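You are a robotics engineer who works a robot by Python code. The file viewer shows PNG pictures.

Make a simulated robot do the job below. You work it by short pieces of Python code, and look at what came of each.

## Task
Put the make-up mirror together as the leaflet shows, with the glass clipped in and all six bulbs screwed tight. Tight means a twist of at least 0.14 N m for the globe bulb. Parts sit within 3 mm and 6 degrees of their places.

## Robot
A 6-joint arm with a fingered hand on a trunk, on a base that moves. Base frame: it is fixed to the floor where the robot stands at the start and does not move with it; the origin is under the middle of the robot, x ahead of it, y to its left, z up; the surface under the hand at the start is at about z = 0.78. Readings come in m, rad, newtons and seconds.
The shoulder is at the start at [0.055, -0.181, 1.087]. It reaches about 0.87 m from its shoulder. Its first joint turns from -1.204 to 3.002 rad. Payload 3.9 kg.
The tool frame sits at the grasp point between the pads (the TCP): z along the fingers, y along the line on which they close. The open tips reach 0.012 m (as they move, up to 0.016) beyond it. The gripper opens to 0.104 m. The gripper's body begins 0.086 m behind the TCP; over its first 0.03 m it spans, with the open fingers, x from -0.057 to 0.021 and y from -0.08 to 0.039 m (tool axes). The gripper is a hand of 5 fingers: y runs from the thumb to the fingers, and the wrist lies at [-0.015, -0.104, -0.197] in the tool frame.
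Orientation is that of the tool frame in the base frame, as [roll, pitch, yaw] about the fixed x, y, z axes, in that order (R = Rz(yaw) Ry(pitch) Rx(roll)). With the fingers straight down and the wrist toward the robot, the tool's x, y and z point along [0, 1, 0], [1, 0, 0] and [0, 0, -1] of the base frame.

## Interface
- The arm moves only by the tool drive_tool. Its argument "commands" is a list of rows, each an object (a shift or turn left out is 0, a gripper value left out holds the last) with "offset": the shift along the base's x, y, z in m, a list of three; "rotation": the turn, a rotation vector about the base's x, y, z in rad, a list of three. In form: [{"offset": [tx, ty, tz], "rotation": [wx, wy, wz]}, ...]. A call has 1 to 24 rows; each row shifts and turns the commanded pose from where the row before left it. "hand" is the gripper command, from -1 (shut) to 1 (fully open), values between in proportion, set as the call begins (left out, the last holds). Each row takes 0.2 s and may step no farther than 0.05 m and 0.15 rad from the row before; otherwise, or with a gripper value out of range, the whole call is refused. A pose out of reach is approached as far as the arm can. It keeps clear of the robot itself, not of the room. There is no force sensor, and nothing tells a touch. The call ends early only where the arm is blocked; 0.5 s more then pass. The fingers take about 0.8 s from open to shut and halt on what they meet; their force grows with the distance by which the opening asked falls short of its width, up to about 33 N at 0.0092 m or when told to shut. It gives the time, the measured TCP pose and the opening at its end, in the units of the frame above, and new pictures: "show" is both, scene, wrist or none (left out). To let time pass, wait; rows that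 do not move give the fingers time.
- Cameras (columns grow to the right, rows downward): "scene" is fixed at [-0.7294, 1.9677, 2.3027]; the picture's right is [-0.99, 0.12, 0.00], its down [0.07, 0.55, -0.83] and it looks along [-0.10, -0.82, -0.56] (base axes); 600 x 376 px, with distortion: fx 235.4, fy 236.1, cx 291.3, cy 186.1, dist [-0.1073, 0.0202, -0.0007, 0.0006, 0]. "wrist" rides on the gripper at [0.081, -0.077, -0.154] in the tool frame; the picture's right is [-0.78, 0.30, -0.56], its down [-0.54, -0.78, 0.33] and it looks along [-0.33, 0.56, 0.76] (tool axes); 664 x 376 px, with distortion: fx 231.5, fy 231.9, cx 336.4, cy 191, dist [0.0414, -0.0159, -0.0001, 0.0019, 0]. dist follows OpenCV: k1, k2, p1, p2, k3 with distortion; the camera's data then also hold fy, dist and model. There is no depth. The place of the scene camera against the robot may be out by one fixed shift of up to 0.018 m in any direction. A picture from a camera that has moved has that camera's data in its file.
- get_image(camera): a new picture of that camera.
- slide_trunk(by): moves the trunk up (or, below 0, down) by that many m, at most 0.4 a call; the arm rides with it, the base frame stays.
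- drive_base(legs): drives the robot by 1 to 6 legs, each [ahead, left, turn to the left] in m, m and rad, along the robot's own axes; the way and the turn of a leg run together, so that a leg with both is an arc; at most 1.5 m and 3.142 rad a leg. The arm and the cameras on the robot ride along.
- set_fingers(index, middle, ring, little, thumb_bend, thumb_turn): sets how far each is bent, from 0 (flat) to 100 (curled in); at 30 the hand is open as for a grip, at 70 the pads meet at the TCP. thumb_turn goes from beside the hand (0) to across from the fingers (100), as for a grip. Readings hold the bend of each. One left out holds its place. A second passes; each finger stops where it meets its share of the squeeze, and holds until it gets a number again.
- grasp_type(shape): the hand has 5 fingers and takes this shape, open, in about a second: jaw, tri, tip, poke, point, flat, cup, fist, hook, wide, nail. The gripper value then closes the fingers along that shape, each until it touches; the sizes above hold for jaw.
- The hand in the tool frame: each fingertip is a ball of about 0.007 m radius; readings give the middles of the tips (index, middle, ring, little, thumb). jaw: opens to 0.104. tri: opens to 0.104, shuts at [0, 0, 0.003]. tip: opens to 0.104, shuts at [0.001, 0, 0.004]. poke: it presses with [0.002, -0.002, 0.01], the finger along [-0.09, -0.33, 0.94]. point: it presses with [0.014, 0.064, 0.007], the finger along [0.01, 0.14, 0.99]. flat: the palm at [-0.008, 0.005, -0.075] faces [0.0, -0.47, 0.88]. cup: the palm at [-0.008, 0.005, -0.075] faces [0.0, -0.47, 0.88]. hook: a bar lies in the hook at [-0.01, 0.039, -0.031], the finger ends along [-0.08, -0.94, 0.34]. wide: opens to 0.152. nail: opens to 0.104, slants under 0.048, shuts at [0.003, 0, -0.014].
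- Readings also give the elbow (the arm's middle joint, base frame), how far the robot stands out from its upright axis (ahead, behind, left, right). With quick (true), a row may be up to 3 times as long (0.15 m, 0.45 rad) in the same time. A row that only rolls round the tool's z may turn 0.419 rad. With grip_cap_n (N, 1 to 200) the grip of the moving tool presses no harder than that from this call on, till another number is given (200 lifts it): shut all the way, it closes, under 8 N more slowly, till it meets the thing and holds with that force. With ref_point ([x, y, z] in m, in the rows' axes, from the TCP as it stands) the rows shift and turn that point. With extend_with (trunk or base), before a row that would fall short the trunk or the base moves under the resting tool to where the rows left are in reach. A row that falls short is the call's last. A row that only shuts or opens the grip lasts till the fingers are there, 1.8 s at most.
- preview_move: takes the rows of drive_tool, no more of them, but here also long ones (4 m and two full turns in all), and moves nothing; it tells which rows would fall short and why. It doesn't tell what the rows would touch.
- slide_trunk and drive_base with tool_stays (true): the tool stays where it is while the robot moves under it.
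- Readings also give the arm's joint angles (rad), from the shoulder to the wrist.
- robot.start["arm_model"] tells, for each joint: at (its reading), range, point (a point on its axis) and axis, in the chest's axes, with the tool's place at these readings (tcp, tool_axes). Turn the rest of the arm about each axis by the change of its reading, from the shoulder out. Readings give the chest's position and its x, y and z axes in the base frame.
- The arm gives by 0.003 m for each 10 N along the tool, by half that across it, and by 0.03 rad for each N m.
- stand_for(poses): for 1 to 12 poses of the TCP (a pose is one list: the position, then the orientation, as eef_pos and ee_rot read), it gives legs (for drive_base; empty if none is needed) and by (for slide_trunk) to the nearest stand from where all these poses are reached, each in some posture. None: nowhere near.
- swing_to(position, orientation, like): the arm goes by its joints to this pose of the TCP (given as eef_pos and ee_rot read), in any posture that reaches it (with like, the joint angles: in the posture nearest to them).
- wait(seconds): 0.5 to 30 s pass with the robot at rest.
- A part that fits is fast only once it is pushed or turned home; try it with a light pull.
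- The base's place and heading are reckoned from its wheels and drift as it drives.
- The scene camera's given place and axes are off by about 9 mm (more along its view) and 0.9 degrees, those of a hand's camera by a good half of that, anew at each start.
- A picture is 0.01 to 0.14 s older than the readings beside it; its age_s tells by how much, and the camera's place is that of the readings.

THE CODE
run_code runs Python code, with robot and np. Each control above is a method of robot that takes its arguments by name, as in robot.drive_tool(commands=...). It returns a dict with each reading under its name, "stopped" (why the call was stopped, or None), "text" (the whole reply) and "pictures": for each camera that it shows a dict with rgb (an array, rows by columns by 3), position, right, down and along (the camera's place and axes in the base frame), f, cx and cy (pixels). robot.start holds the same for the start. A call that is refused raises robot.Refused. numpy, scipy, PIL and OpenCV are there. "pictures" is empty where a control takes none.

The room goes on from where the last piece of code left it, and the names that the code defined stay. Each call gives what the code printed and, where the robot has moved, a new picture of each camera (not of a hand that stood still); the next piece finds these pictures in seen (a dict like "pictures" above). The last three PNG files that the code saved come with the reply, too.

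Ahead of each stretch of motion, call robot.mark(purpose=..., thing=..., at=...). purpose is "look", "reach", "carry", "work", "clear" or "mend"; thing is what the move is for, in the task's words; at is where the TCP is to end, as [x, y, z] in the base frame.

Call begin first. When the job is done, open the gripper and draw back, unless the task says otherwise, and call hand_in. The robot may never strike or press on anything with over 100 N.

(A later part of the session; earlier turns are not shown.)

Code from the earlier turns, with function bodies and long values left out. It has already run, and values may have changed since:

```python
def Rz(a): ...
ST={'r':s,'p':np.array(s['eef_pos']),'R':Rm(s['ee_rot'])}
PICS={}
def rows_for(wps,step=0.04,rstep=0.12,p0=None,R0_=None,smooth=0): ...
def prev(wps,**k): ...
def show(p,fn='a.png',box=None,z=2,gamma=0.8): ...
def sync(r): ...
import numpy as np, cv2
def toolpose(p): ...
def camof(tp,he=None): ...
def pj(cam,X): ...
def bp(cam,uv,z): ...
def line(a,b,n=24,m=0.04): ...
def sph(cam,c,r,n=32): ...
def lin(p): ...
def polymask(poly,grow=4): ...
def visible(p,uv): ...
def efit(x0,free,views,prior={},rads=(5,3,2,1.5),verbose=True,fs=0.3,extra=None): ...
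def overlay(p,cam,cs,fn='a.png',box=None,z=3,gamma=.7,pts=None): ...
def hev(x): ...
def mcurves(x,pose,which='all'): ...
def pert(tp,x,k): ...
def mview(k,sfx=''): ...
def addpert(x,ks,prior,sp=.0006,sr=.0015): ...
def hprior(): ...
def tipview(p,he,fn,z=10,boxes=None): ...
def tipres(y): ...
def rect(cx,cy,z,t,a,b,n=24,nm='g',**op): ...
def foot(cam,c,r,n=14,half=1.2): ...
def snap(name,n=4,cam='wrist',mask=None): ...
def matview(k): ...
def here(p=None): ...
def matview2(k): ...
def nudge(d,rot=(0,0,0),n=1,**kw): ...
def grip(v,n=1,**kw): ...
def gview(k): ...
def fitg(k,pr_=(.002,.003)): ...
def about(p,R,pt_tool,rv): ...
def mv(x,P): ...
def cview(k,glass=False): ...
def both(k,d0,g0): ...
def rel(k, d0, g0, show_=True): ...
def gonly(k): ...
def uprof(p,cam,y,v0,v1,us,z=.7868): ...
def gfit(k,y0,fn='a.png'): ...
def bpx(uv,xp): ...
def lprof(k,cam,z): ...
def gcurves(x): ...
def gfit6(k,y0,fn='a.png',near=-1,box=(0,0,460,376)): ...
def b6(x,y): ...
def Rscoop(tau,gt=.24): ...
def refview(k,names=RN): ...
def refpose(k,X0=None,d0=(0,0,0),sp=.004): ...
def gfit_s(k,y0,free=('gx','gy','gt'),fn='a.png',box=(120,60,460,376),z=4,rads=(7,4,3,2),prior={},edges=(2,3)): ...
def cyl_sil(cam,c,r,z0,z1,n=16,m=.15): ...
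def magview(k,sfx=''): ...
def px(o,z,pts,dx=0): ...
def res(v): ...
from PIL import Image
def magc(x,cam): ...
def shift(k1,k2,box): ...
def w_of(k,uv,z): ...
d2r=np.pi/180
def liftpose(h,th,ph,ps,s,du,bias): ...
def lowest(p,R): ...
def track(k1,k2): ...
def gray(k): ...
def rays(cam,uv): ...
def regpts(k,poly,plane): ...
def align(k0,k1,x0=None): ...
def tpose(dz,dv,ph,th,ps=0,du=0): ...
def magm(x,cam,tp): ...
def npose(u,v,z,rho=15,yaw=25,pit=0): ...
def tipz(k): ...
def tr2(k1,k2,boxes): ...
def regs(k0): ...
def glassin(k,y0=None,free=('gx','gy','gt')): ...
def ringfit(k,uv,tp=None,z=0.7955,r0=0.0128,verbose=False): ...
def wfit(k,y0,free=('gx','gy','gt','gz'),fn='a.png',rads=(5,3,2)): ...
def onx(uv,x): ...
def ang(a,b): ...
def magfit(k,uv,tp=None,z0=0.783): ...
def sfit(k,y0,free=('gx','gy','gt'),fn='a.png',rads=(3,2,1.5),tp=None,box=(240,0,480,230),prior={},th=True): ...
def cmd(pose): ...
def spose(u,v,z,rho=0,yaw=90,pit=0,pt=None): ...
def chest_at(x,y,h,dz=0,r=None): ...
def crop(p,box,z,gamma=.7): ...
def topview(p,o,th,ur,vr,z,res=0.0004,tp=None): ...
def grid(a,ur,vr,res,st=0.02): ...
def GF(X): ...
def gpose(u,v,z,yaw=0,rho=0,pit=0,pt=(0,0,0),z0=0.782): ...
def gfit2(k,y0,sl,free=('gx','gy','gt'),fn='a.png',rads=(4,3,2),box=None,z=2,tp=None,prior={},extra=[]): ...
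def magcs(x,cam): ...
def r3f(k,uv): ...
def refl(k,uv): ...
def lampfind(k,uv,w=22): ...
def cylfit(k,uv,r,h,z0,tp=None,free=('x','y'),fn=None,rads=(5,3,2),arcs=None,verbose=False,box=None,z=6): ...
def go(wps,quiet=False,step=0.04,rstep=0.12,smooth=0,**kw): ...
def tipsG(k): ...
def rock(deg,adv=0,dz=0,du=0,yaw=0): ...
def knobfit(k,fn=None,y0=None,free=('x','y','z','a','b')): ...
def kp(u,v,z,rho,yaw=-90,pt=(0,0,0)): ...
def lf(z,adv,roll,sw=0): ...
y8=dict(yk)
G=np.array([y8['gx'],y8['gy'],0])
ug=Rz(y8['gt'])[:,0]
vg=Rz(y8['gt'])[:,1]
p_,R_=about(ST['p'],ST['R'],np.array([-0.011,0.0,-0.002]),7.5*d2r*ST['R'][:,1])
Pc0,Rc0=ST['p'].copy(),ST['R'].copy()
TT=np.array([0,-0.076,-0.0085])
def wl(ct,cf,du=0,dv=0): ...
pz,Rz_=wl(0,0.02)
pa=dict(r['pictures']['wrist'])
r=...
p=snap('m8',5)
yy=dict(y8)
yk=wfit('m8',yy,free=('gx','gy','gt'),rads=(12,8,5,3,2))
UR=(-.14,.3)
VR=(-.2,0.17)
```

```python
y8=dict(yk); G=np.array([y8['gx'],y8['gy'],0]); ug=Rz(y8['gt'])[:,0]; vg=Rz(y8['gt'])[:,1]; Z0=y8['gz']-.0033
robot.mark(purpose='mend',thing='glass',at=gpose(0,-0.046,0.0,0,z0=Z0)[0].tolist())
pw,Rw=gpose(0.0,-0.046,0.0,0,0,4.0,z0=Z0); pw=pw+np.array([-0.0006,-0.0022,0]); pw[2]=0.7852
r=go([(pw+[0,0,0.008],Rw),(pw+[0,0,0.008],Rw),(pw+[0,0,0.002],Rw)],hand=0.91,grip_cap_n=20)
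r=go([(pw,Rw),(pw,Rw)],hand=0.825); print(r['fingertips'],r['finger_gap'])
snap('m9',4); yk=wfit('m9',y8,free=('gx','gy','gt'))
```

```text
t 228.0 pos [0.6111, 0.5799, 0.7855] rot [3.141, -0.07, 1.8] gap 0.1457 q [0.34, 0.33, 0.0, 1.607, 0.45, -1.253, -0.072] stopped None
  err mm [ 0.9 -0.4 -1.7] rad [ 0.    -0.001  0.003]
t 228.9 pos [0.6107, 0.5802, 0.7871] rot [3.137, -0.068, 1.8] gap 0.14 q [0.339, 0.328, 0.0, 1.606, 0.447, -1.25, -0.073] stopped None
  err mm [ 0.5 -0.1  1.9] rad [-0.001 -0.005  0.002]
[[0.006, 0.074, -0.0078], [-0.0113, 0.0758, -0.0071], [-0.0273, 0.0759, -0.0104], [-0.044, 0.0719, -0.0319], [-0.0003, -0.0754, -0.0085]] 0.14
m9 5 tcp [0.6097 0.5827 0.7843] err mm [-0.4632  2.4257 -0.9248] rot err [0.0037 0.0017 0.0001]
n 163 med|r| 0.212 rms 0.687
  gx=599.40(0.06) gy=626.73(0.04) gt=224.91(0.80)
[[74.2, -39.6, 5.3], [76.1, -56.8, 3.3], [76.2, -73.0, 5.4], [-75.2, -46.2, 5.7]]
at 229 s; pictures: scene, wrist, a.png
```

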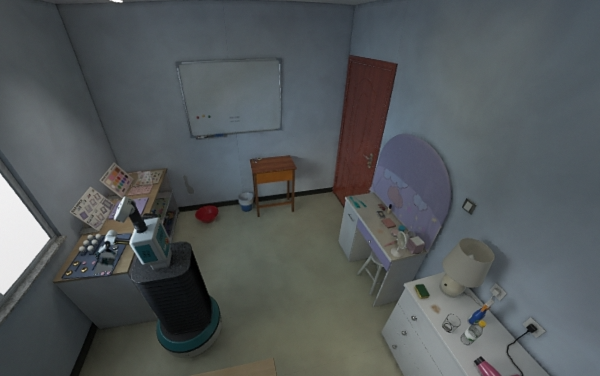

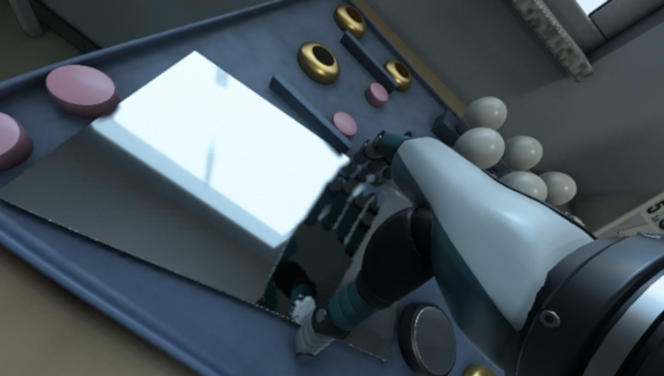

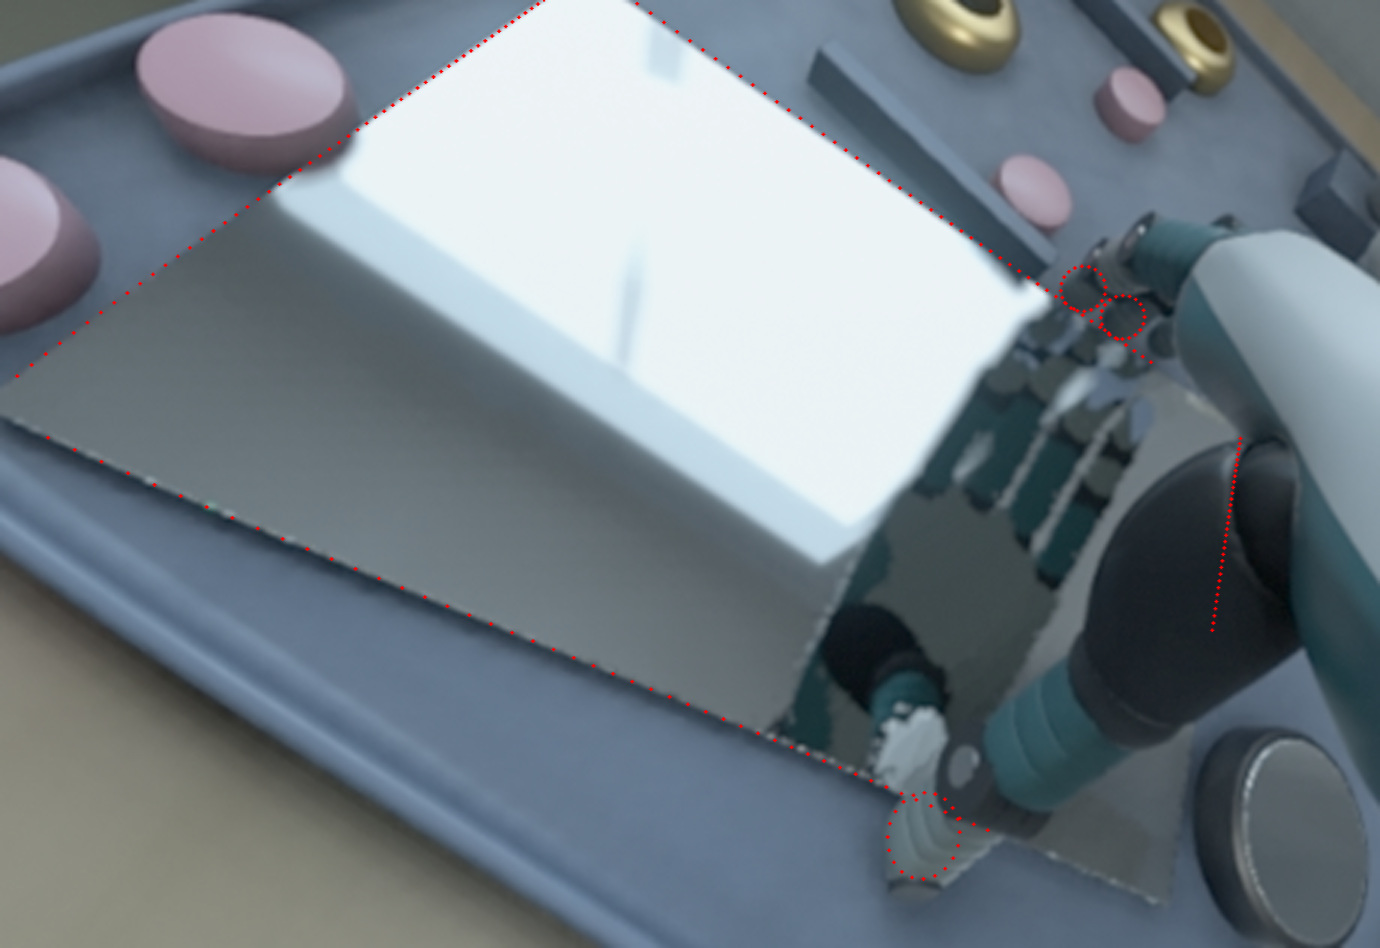

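```python
Pc0,Rc0=ST['p'].copy(),ST['R'].copy()
FF=np.array([-0.011,0.075,-0.0075])
def wl(ct,cf,du=0,dv=0,pit=0):
    a=np.arcsin((cf-ct)/0.151); p_,R_=about(Pc0,Rc0,FF,-a*vg)
    p_,R_=about(p_,R_,np.array([-0.005,0,-0.008]),-pit*d2r*ug)
    return p_+[0,0,cf-0.001]+du*ug+dv*vg,R_
robot.mark(purpose='work',thing='glass',at=wl(0.015,0.015,-0.014,-0.06)[0].tolist())
r=go([wl(-0.003,-0.003),wl(-0.013,-0.011),wl(-0.026,-0.020),wl(-0.026,-0.020),wl(-0.026,-0.020)],hand=0.74,grip_cap_n=22,show='wrist'); print(r['fingertips'])
pa=dict(r['pictures']['wrist']); pa['r']=r; PICS['m10']=pa
r=go([wl(-0.010,-0.017),wl(0.006,-0.014),wl(0.022,-0.011),wl(0.033,-0.008)],step=0.05,rstep=0.15,show='wrist'); print(r['fingertips'])
pb=dict(r['pictures']['wrist']); pb['r']=r; PICS['m11']=pb
# is the glass riding with the hand? its far left corner should stay put in the picture
def corner(p):
    a=p['rgb'].mean(-1)[:200,100:300]; m=a>0.8*a.max(); yy,xx=np.nonzero(m); j=np.argmin(yy); return xx[j]+100,yy[j]
ca,cb=corner(pa),corner(pb); print(ca,cb)
show(pa,'a.png',z=2,gamma=.65); show(pb,'b.png',z=2,gamma=.65)
T=toolpose(pb); tipT=T[0]+T[1]@np.array(r['fingertips'][4]); tipF=T[0]+T[1]@np.array(r['fingertips'][1]); print(GF(tipT),GF(tipF),r['finger_gap'])
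if r['finger_gap']>0.1335:
    r=go([wl(0.034,-0.006,-0.007,-0.028),wl(0.034,-0.005,-0.014,-0.060),wl(0.028,0.001,-0.014,-0.061),wl(0.020,0.009,-0.014,-0.061),wl(0.015,0.014,-0.014,-0.061)],step=0.05,rstep=0.15,show='wrist'); print(r['fingertips'])
    pc=dict(r['pictures']['wrist']); pc['r']=r; PICS['m12']=pc; show(pc,'c.png',z=2,gamma=.65)
```

```text
t 230.0 pos [0.6148, 0.5806, 0.7818] rot [3.107, -0.053, 1.8] gap 0.1381 q [0.339, 0.323, 0.0, 1.574, 0.443, -1.192, -0.094] stopped None
  err mm [ 4.3  0.2 20.6] rad [-0.018  0.001  0.   ]
[[0.0062, 0.0721, -0.007], [-0.0097, 0.0739, -0.0065], [-0.0269, 0.073, -0.0081], [-0.0426, 0.0676, -0.0265], [0.0001, -0.0762, -0.0085]]
t 231.3 pos [0.6166, 0.58, 0.8025] rot [-2.913, -0.062, 1.784] gap 0.1329 q [0.541, 0.271, 0.0, 1.435, 0.361, -1.522, -0.101] stopped None
  err mm [ 5.5 -0.5  5.7] rad [ 0.005 -0.047  0.003]
[[0.0067, 0.0701, -0.0057], [-0.0115, 0.0753, -0.0068], [-0.0273, 0.0719, -0.008], [-0.0427, 0.0678, -0.0285], [-0.0001, -0.0671, -0.0042]]
(np.int64(189), np.int64(47)) (np.int64(190), np.int64(54))
[-0.0605 -0.047   0.8216] [ 0.0785 -0.0584  0.7907] 0.1329
at 231 s; pictures: scene, wrist, a.png, b.png
```

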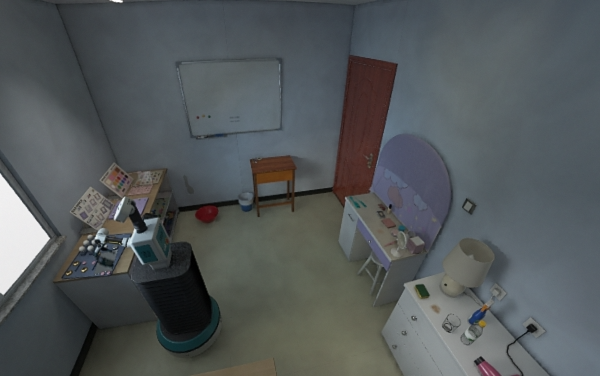

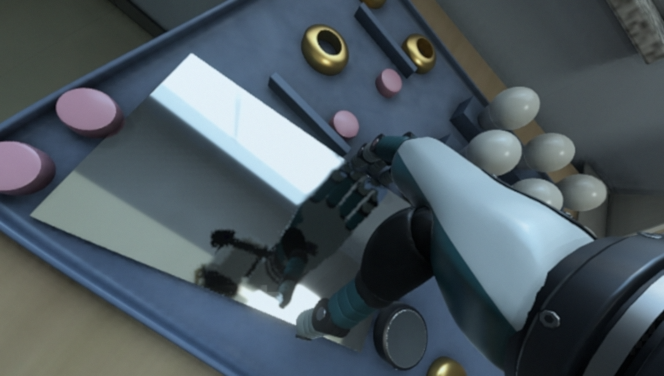

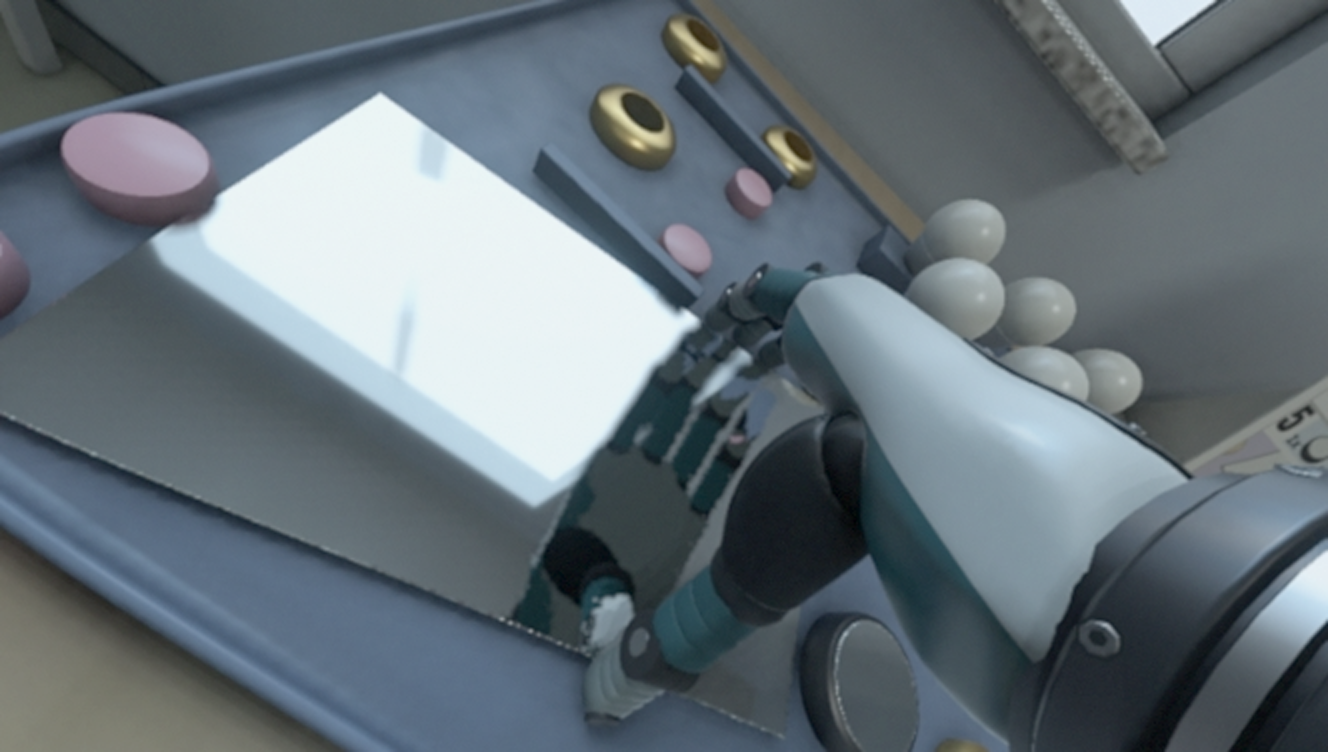

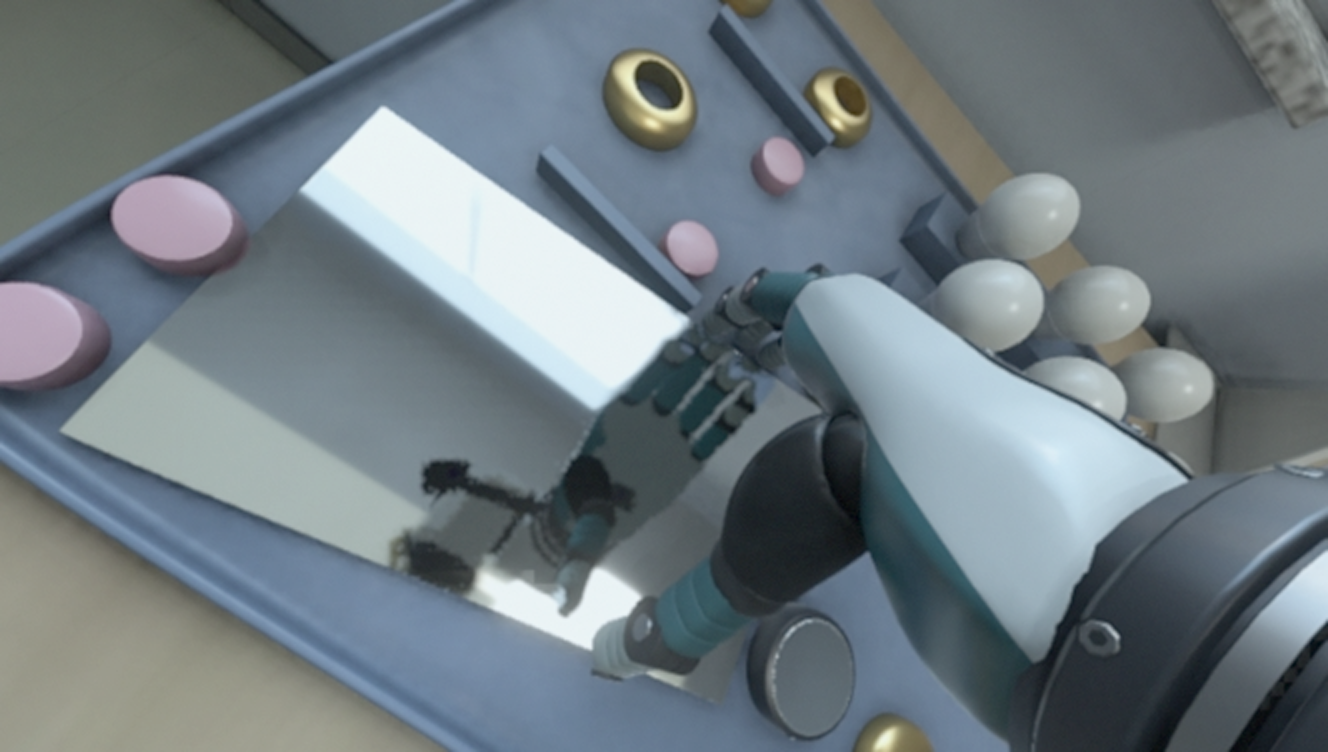

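```python
camT=camof((np.zeros(3),np.eye(3)))
ims=[]
L=['m2','m9','m11','leaf1','k2','k16','h1']
for k in L:
    p=PICS[k]; tp_=np.array(p['r']['fingertips'][4]); uv=pj(camT,tp_[None])[0]; b=(int(uv[0])-30,min(int(uv[1])-40,316),int(uv[0])+30,min(int(uv[1])-40,316)+60)
    a=crop(p,b,8,.6).copy(); X,_=sph(camT,tp_,.007,24); q=(pj(camT,X)-b[:2]+0.5)*8
    for w in q: cv2.circle(a,(int(w[0]),int(w[1])),2,(255,0,0),-1)
    ims.append(a); print(k,tp_,b)
ims.append(ims[-1]*0)
Image.fromarray(np.vstack([np.hstack(ims[i:i+4]) for i in (0,4)])).save('a.png')
```

```text
m2 [ 0.0008 -0.0811 -0.0118] (274, 309, 334, 369)
m9 [-0.0003 -0.0754 -0.0085] (277, 297, 337, 357)
m11 [-0.0001 -0.0671 -0.0042] (279, 281, 339, 341)
leaf1 [-0.0002 -0.0586  0.002 ] (279, 266, 339, 326)
k2 [ 0.0004 -0.0388  0.0036] (287, 236, 347, 296)
k16 [ 0.0005 -0.0275  0.0024] (293, 221, 353, 281)
h1 [ 0.0985 -0.0421 -0.0543] (152, 130, 212, 190)
at 231 s; pictures: a.png
```

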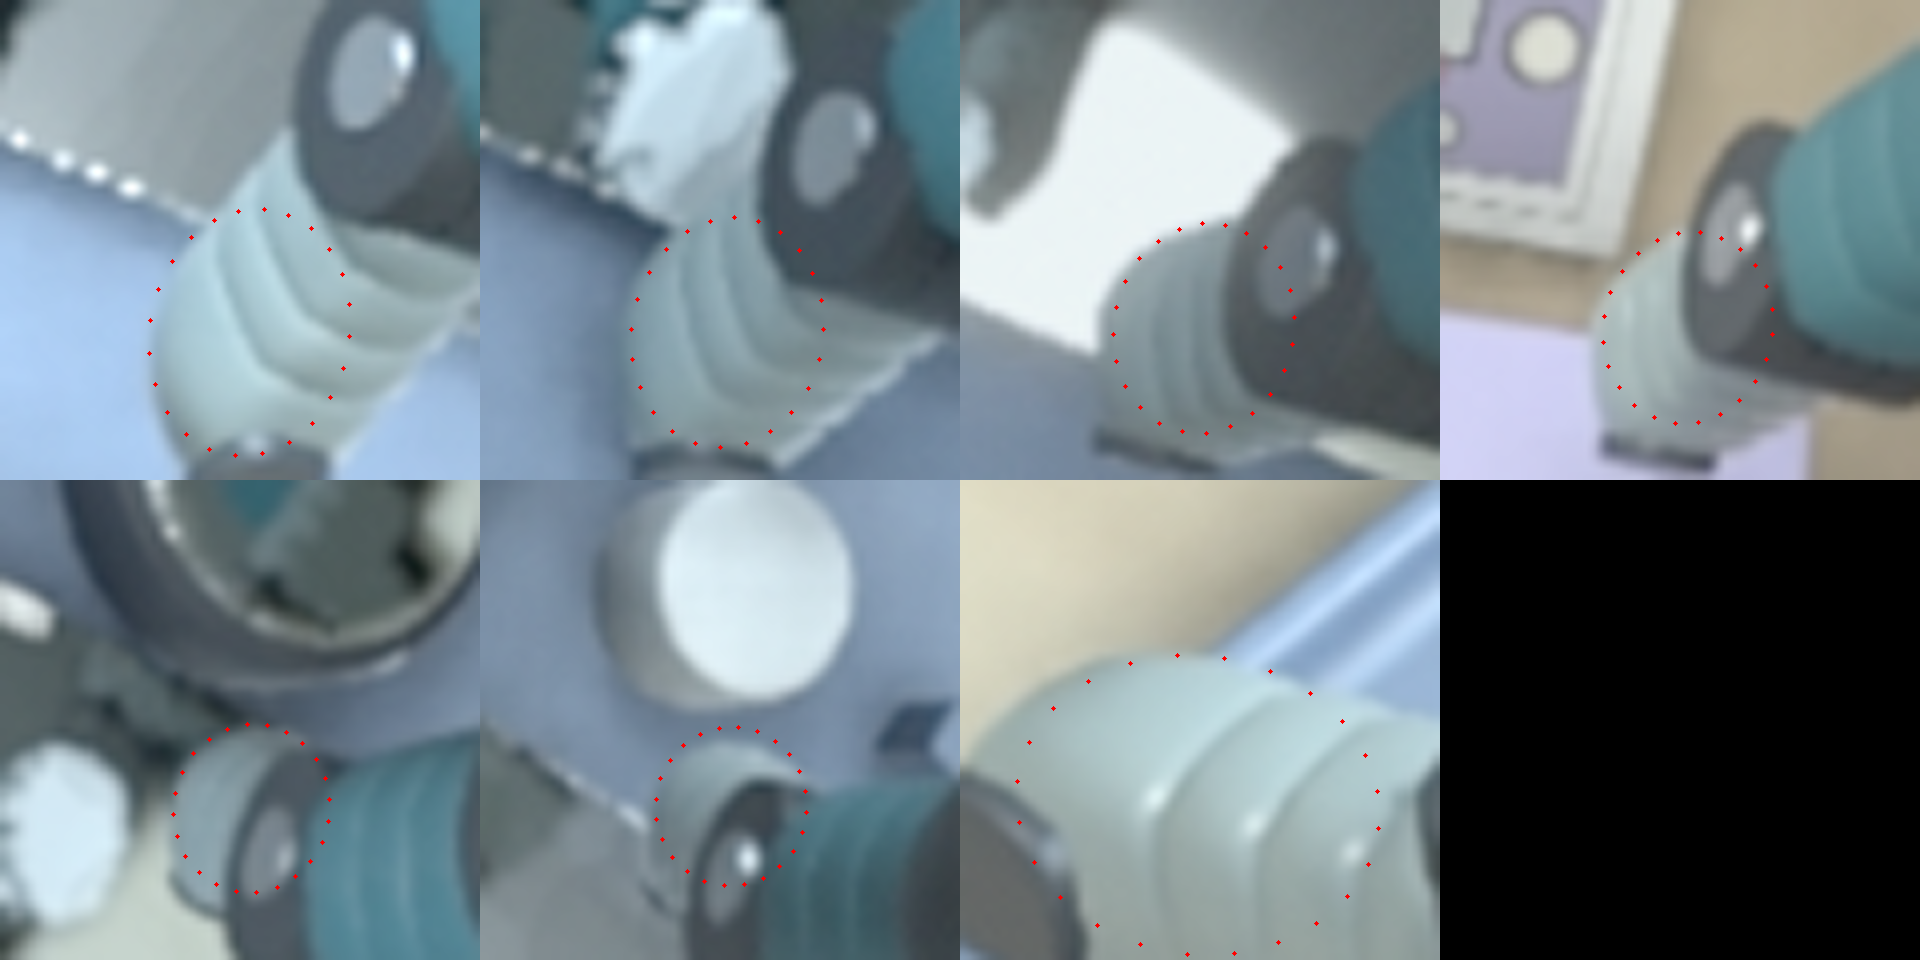

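```python
def bpx(uv,x):
    d=np.array(rays(camT,[uv])).reshape(-1,3)[-1]; o=camT[0]; return o+d*(x-o[0])/d[0]
print(camT[0])
for k,b,j in [('m2',(274,309),(370,75)),('m9',(277,297),(830-480,148)),('m11',(279,281),(1293-960,262)),('leaf1',(279,266),(1730-1440,232)),('k2',(287,236),(268,853-480)),('k16',(293,221),(733-480,872-480))]:
    uv=np.array(b)+np.array(j)/8-0.5; tp_=np.array(PICS[k]['r']['fingertips'][4])
    for xx in (0.008,0.0095):
        J=bpx(uv,xx); d=tp_-J; print(k,xx,(J*1000).round(1),'len',round(np.hypot(d[1],d[2])*1000,1),'phi',round(np.degrees(np.arctan2(-d[1],d[2])),1),end=' | ')
    print()
def nailov(k,phi,a0,a1,n0,n1,w=0.0035,z=10):
    p=PICS[k]; tp_=np.array(p['r']['fingertips'][4]); uv=pj(camT,tp_[None])[0]; b=(int(uv[0])-24,min(int(uv[1])-22,328),int(uv[0])+24,min(int(uv[1])-22,328)+48)
    a=crop(p,b,z,.6).copy(); A=np.array([0,-np.sin(phi*d2r),np.cos(phi*d2r)]); N=np.array([0,-np.cos(phi*d2r),-np.sin(phi*d2r)])
    t=np.linspace(0,2*np.pi,24); c=(A*(a0+a1)+N*(n0+n1))/2; e=(A*(a1-a0)+N*(n1-n0))/2
    X=tp_+c+np.cos(t)[:,None]*e+np.sin(t)[:,None]*np.array([w,0,0])
    for w_ in (pj(camT,X)-b[:2]+0.5)*z: cv2.circle(a,(int(w_[0]),int(w_[1])),2,(255,0,0),-1)
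    X,_=sph(camT,tp_,.007,24)
    for w_ in (pj(camT,X)-b[:2]+0.5)*z: cv2.circle(a,(int(w_[0]),int(w_[1])),1,(0,255,0),-1)
    return a
Image.fromarray(np.hstack([nailov(k,ph,-.001,.007,.0075,.0075) for k,ph in [('m2',30),('m9',25),('m11',18),('leaf1',10)]])).save('a.png')
```

```text
[ 0.0785 -0.0794 -0.1518]
m2 0.008 [  8.  -65.8 -29.7] len 23.5 phi 40.5 | m2 0.0095 [  9.5 -66.1 -32.3] len 25.4 phi 36.2 | 
m9 0.008 [  8.  -64.5 -29.3] len 23.5 phi 27.7 | m9 0.0095 [  9.5 -64.8 -31.9] len 25.7 phi 24.4 | 
m11 0.008 [  8.  -63.7 -28.6] len 24.6 phi 8.0 | m11 0.0095 [  9.5 -64.  -31.2] len 27.2 phi 6.6 | 
leaf1 0.008 [  8.  -54.  -15.5] len 18.1 phi 14.6 | leaf1 0.0095 [  9.5 -54.6 -18.4] len 20.8 phi 11.2 | 
k2 0.008 [  8.  -46.6 -16.8] len 21.8 phi -20.9 | k2 0.0095 [  9.5 -47.3 -19.7] len 24.8 phi -20.1 | 
k16 0.008 [  8.  -38.5 -16.6] len 21.9 phi -30.1 | k16 0.0095 [  9.5 -39.4 -19.4] len 24.9 phi -28.5 |
at 231 s; pictures: a.png
```

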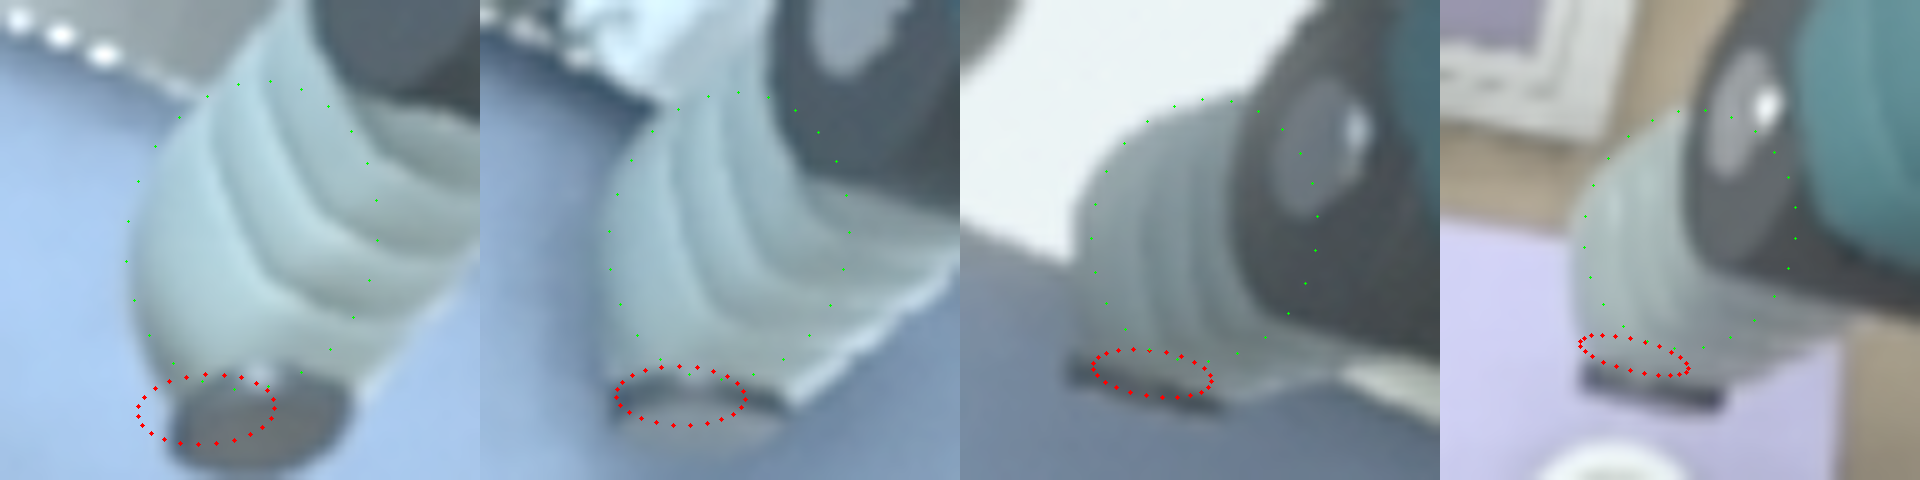

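```python
L=['m2','m9','m10','leaf1','k2','k16','h1','k29']
ims=[]
for k in L:
    p=PICS[k]; tp_=np.array(p['r']['fingertips'][0]); uv=pj(camT,tp_[None])[0]; b=(int(uv[0])-14,int(uv[1])-42,int(uv[0])+42,int(uv[1])+14)
    a=crop(p,b,8,.5).copy(); X,_=sph(camT,tp_,.007,24)
    for w in (pj(camT,X)-b[:2]+0.5)*8: cv2.circle(a,(int(w[0]),int(w[1])),1,(255,0,0),-1)
    for ph in range(-30,41,10):
        J=tp_+np.array([0.0075,-0.018*np.sin(ph*d2r),-0.018*np.cos(ph*d2r)]); w=(pj(camT,J[None])[0]-b[:2]+0.5)*8
        cv2.circle(a,(int(w[0]),int(w[1])),4 if ph==0 else 2,(255,255,0),-1)
    cv2.putText(a,k+' %.0f'%(tp_[1]*1000),(5,440),0,0.8,(255,255,255),2)
    ims.append(a); print(k,tp_,b)
Image.fromarray(np.vstack([np.hstack(ims[i:i+4]) for i in (0,4)])).save('a.png')
```

```text
m2 [ 0.0066  0.0795 -0.012 ] (350, 107, 406, 163)
m9 [ 0.006   0.074  -0.0078] (346, 113, 402, 169)
m10 [ 0.0062  0.0721 -0.007 ] (345, 115, 401, 171)
leaf1 [0.0064 0.0577 0.0035] (334, 130, 390, 186)
k2 [0.0086 0.0385 0.004 ] (326, 145, 382, 201)
k16 [0.009  0.0272 0.0044] (321, 155, 377, 211)
h1 [ 0.007   0.0699 -0.0025] (341, 118, 397, 174)
k29 [0.007  0.0254 0.0039] (323, 158, 379, 214)
at 231 s; pictures: a.png
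```

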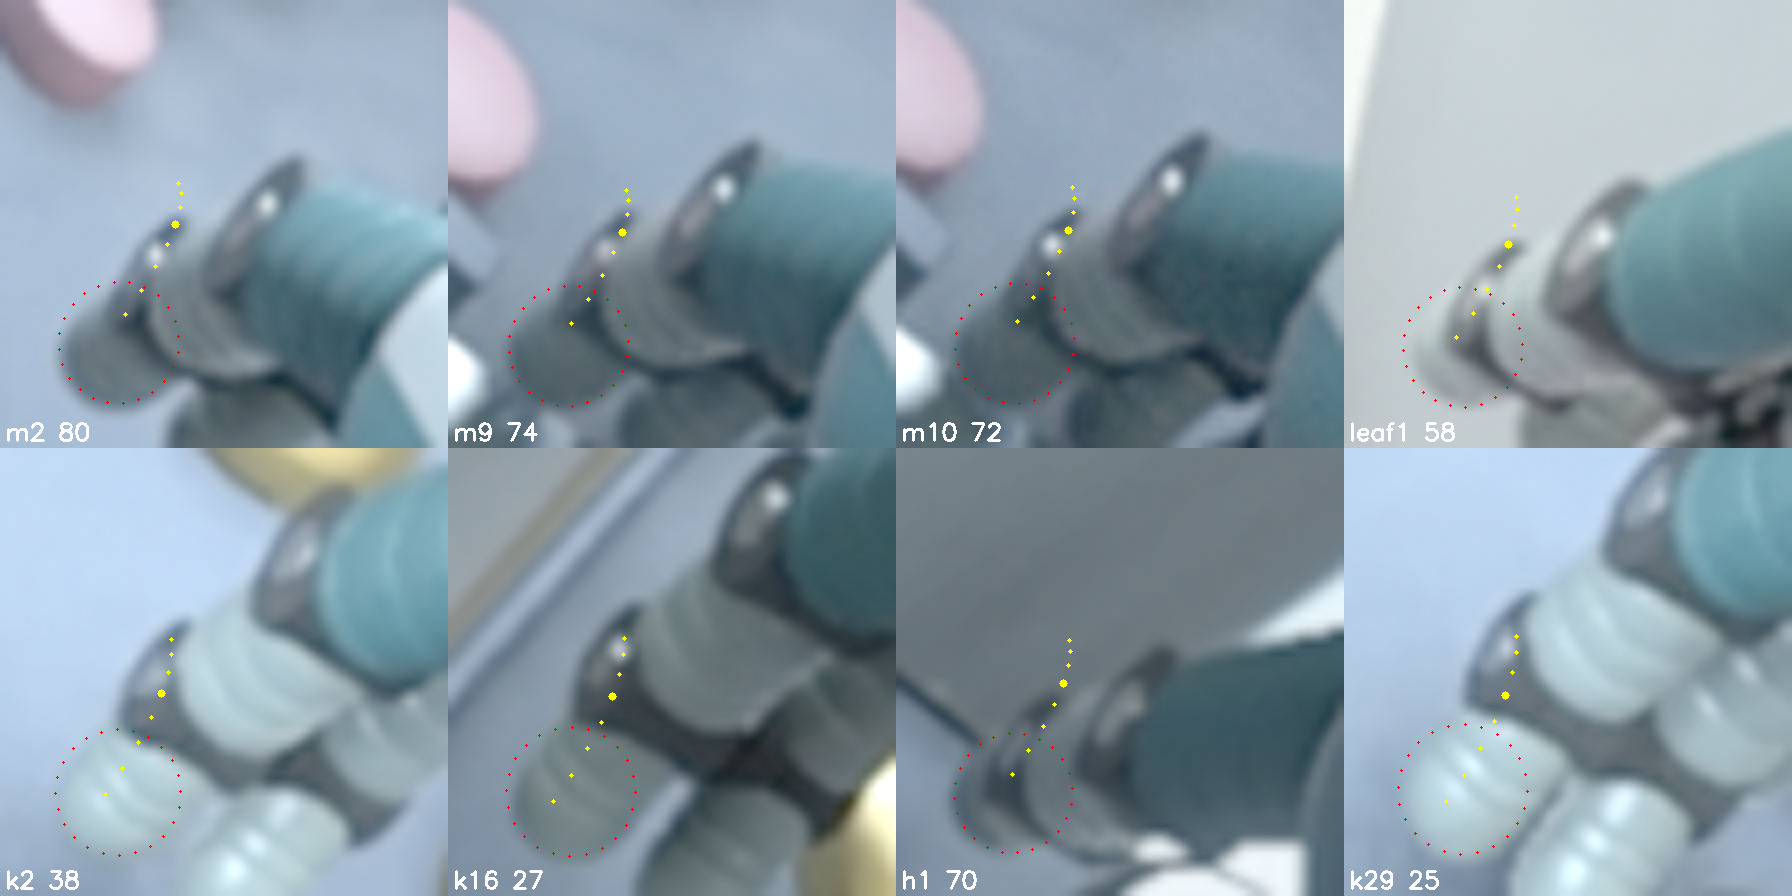

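```python
import inspect
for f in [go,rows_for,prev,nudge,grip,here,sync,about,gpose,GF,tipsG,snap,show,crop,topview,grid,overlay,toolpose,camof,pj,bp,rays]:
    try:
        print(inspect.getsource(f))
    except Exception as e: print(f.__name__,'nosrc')
from PIL import Image
a=robot.get_image(camera='scene')['pictures']['scene']['rgb']
b=robot.get_image(camera='wrist')['pictures']['wrist']['rgb']
Image.fromarray(a).resize((1800,1128),Image.LANCZOS).save('s.png')
Image.fromarray((255*(b/255.)**0.7).astype(np.uint8)).resize((1328,752),Image.LANCZOS).save('w.png')
```

```text
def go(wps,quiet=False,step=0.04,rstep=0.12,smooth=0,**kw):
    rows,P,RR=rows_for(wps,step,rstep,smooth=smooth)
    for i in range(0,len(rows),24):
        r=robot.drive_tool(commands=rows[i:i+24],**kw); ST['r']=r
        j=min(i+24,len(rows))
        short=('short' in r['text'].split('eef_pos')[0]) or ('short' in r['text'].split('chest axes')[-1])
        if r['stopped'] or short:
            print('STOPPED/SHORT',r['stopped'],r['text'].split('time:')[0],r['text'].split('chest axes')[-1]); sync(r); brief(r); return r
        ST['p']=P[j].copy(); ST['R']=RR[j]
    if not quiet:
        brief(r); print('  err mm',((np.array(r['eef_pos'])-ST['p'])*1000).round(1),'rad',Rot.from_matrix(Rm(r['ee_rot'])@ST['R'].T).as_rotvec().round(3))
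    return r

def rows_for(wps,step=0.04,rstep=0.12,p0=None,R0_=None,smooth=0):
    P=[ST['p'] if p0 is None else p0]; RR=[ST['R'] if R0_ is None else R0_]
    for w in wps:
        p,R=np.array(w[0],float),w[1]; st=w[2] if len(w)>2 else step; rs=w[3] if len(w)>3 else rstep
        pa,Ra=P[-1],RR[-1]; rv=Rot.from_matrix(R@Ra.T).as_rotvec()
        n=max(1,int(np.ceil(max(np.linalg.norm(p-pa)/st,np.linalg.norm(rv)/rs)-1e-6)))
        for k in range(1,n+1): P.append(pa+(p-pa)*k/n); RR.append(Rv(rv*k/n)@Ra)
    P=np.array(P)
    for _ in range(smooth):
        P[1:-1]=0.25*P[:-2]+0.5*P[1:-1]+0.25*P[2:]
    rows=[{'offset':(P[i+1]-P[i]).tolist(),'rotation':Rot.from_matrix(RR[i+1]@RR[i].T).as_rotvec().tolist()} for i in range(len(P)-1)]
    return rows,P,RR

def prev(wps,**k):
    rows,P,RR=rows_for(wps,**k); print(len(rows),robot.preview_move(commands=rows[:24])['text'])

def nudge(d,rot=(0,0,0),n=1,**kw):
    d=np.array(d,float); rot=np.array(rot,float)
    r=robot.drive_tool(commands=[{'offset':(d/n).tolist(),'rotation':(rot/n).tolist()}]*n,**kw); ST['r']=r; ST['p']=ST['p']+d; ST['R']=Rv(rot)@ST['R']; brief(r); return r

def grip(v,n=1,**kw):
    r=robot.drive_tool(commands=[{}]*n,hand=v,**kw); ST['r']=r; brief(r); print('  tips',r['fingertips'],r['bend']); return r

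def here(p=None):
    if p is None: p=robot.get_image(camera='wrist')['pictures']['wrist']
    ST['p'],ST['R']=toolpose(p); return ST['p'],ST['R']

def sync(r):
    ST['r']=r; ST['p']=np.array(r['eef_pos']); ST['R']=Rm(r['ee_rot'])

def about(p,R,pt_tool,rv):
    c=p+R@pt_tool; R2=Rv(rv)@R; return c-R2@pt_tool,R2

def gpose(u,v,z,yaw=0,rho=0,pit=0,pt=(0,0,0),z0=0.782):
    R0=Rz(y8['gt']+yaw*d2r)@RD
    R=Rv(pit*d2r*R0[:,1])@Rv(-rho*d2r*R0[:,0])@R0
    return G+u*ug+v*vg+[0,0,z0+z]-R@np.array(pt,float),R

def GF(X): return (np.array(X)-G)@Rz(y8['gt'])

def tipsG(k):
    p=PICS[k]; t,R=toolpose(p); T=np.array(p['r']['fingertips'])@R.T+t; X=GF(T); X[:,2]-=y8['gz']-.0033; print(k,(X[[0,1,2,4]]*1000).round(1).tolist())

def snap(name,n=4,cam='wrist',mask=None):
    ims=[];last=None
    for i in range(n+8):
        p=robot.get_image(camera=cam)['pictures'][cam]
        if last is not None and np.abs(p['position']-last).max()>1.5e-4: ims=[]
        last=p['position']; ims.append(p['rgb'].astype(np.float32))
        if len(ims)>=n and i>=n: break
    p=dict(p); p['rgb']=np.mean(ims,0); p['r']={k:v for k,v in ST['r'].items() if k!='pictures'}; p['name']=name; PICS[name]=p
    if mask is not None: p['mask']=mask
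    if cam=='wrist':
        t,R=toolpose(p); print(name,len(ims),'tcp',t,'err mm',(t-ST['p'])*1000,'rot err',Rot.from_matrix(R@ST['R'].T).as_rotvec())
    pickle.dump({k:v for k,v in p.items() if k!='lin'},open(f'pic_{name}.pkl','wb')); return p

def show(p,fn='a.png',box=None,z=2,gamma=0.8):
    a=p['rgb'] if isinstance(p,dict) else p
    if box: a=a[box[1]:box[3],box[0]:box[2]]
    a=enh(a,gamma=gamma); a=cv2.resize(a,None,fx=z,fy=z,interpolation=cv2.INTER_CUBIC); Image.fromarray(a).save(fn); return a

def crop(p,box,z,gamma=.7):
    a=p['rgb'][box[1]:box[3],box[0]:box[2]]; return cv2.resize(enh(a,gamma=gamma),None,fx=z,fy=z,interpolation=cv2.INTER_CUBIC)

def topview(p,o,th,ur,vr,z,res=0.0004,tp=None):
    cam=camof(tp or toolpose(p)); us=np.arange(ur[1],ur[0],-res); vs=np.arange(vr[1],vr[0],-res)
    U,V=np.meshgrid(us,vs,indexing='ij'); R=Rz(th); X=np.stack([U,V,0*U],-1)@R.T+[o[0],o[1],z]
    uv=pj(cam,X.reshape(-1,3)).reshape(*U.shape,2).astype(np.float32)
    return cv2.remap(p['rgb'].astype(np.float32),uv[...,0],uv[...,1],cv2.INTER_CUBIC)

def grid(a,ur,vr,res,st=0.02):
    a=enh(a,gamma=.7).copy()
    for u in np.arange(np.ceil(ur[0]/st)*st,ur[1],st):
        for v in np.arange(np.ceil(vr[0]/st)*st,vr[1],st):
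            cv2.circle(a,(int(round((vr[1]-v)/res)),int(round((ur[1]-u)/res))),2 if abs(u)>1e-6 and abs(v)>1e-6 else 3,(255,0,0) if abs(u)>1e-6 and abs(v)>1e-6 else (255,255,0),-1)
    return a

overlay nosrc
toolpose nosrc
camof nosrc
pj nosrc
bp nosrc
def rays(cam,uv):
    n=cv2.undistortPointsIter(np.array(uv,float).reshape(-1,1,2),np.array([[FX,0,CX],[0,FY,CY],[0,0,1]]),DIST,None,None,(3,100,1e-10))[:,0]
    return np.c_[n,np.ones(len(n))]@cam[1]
at 231 s; pictures: s.png, w.png
```

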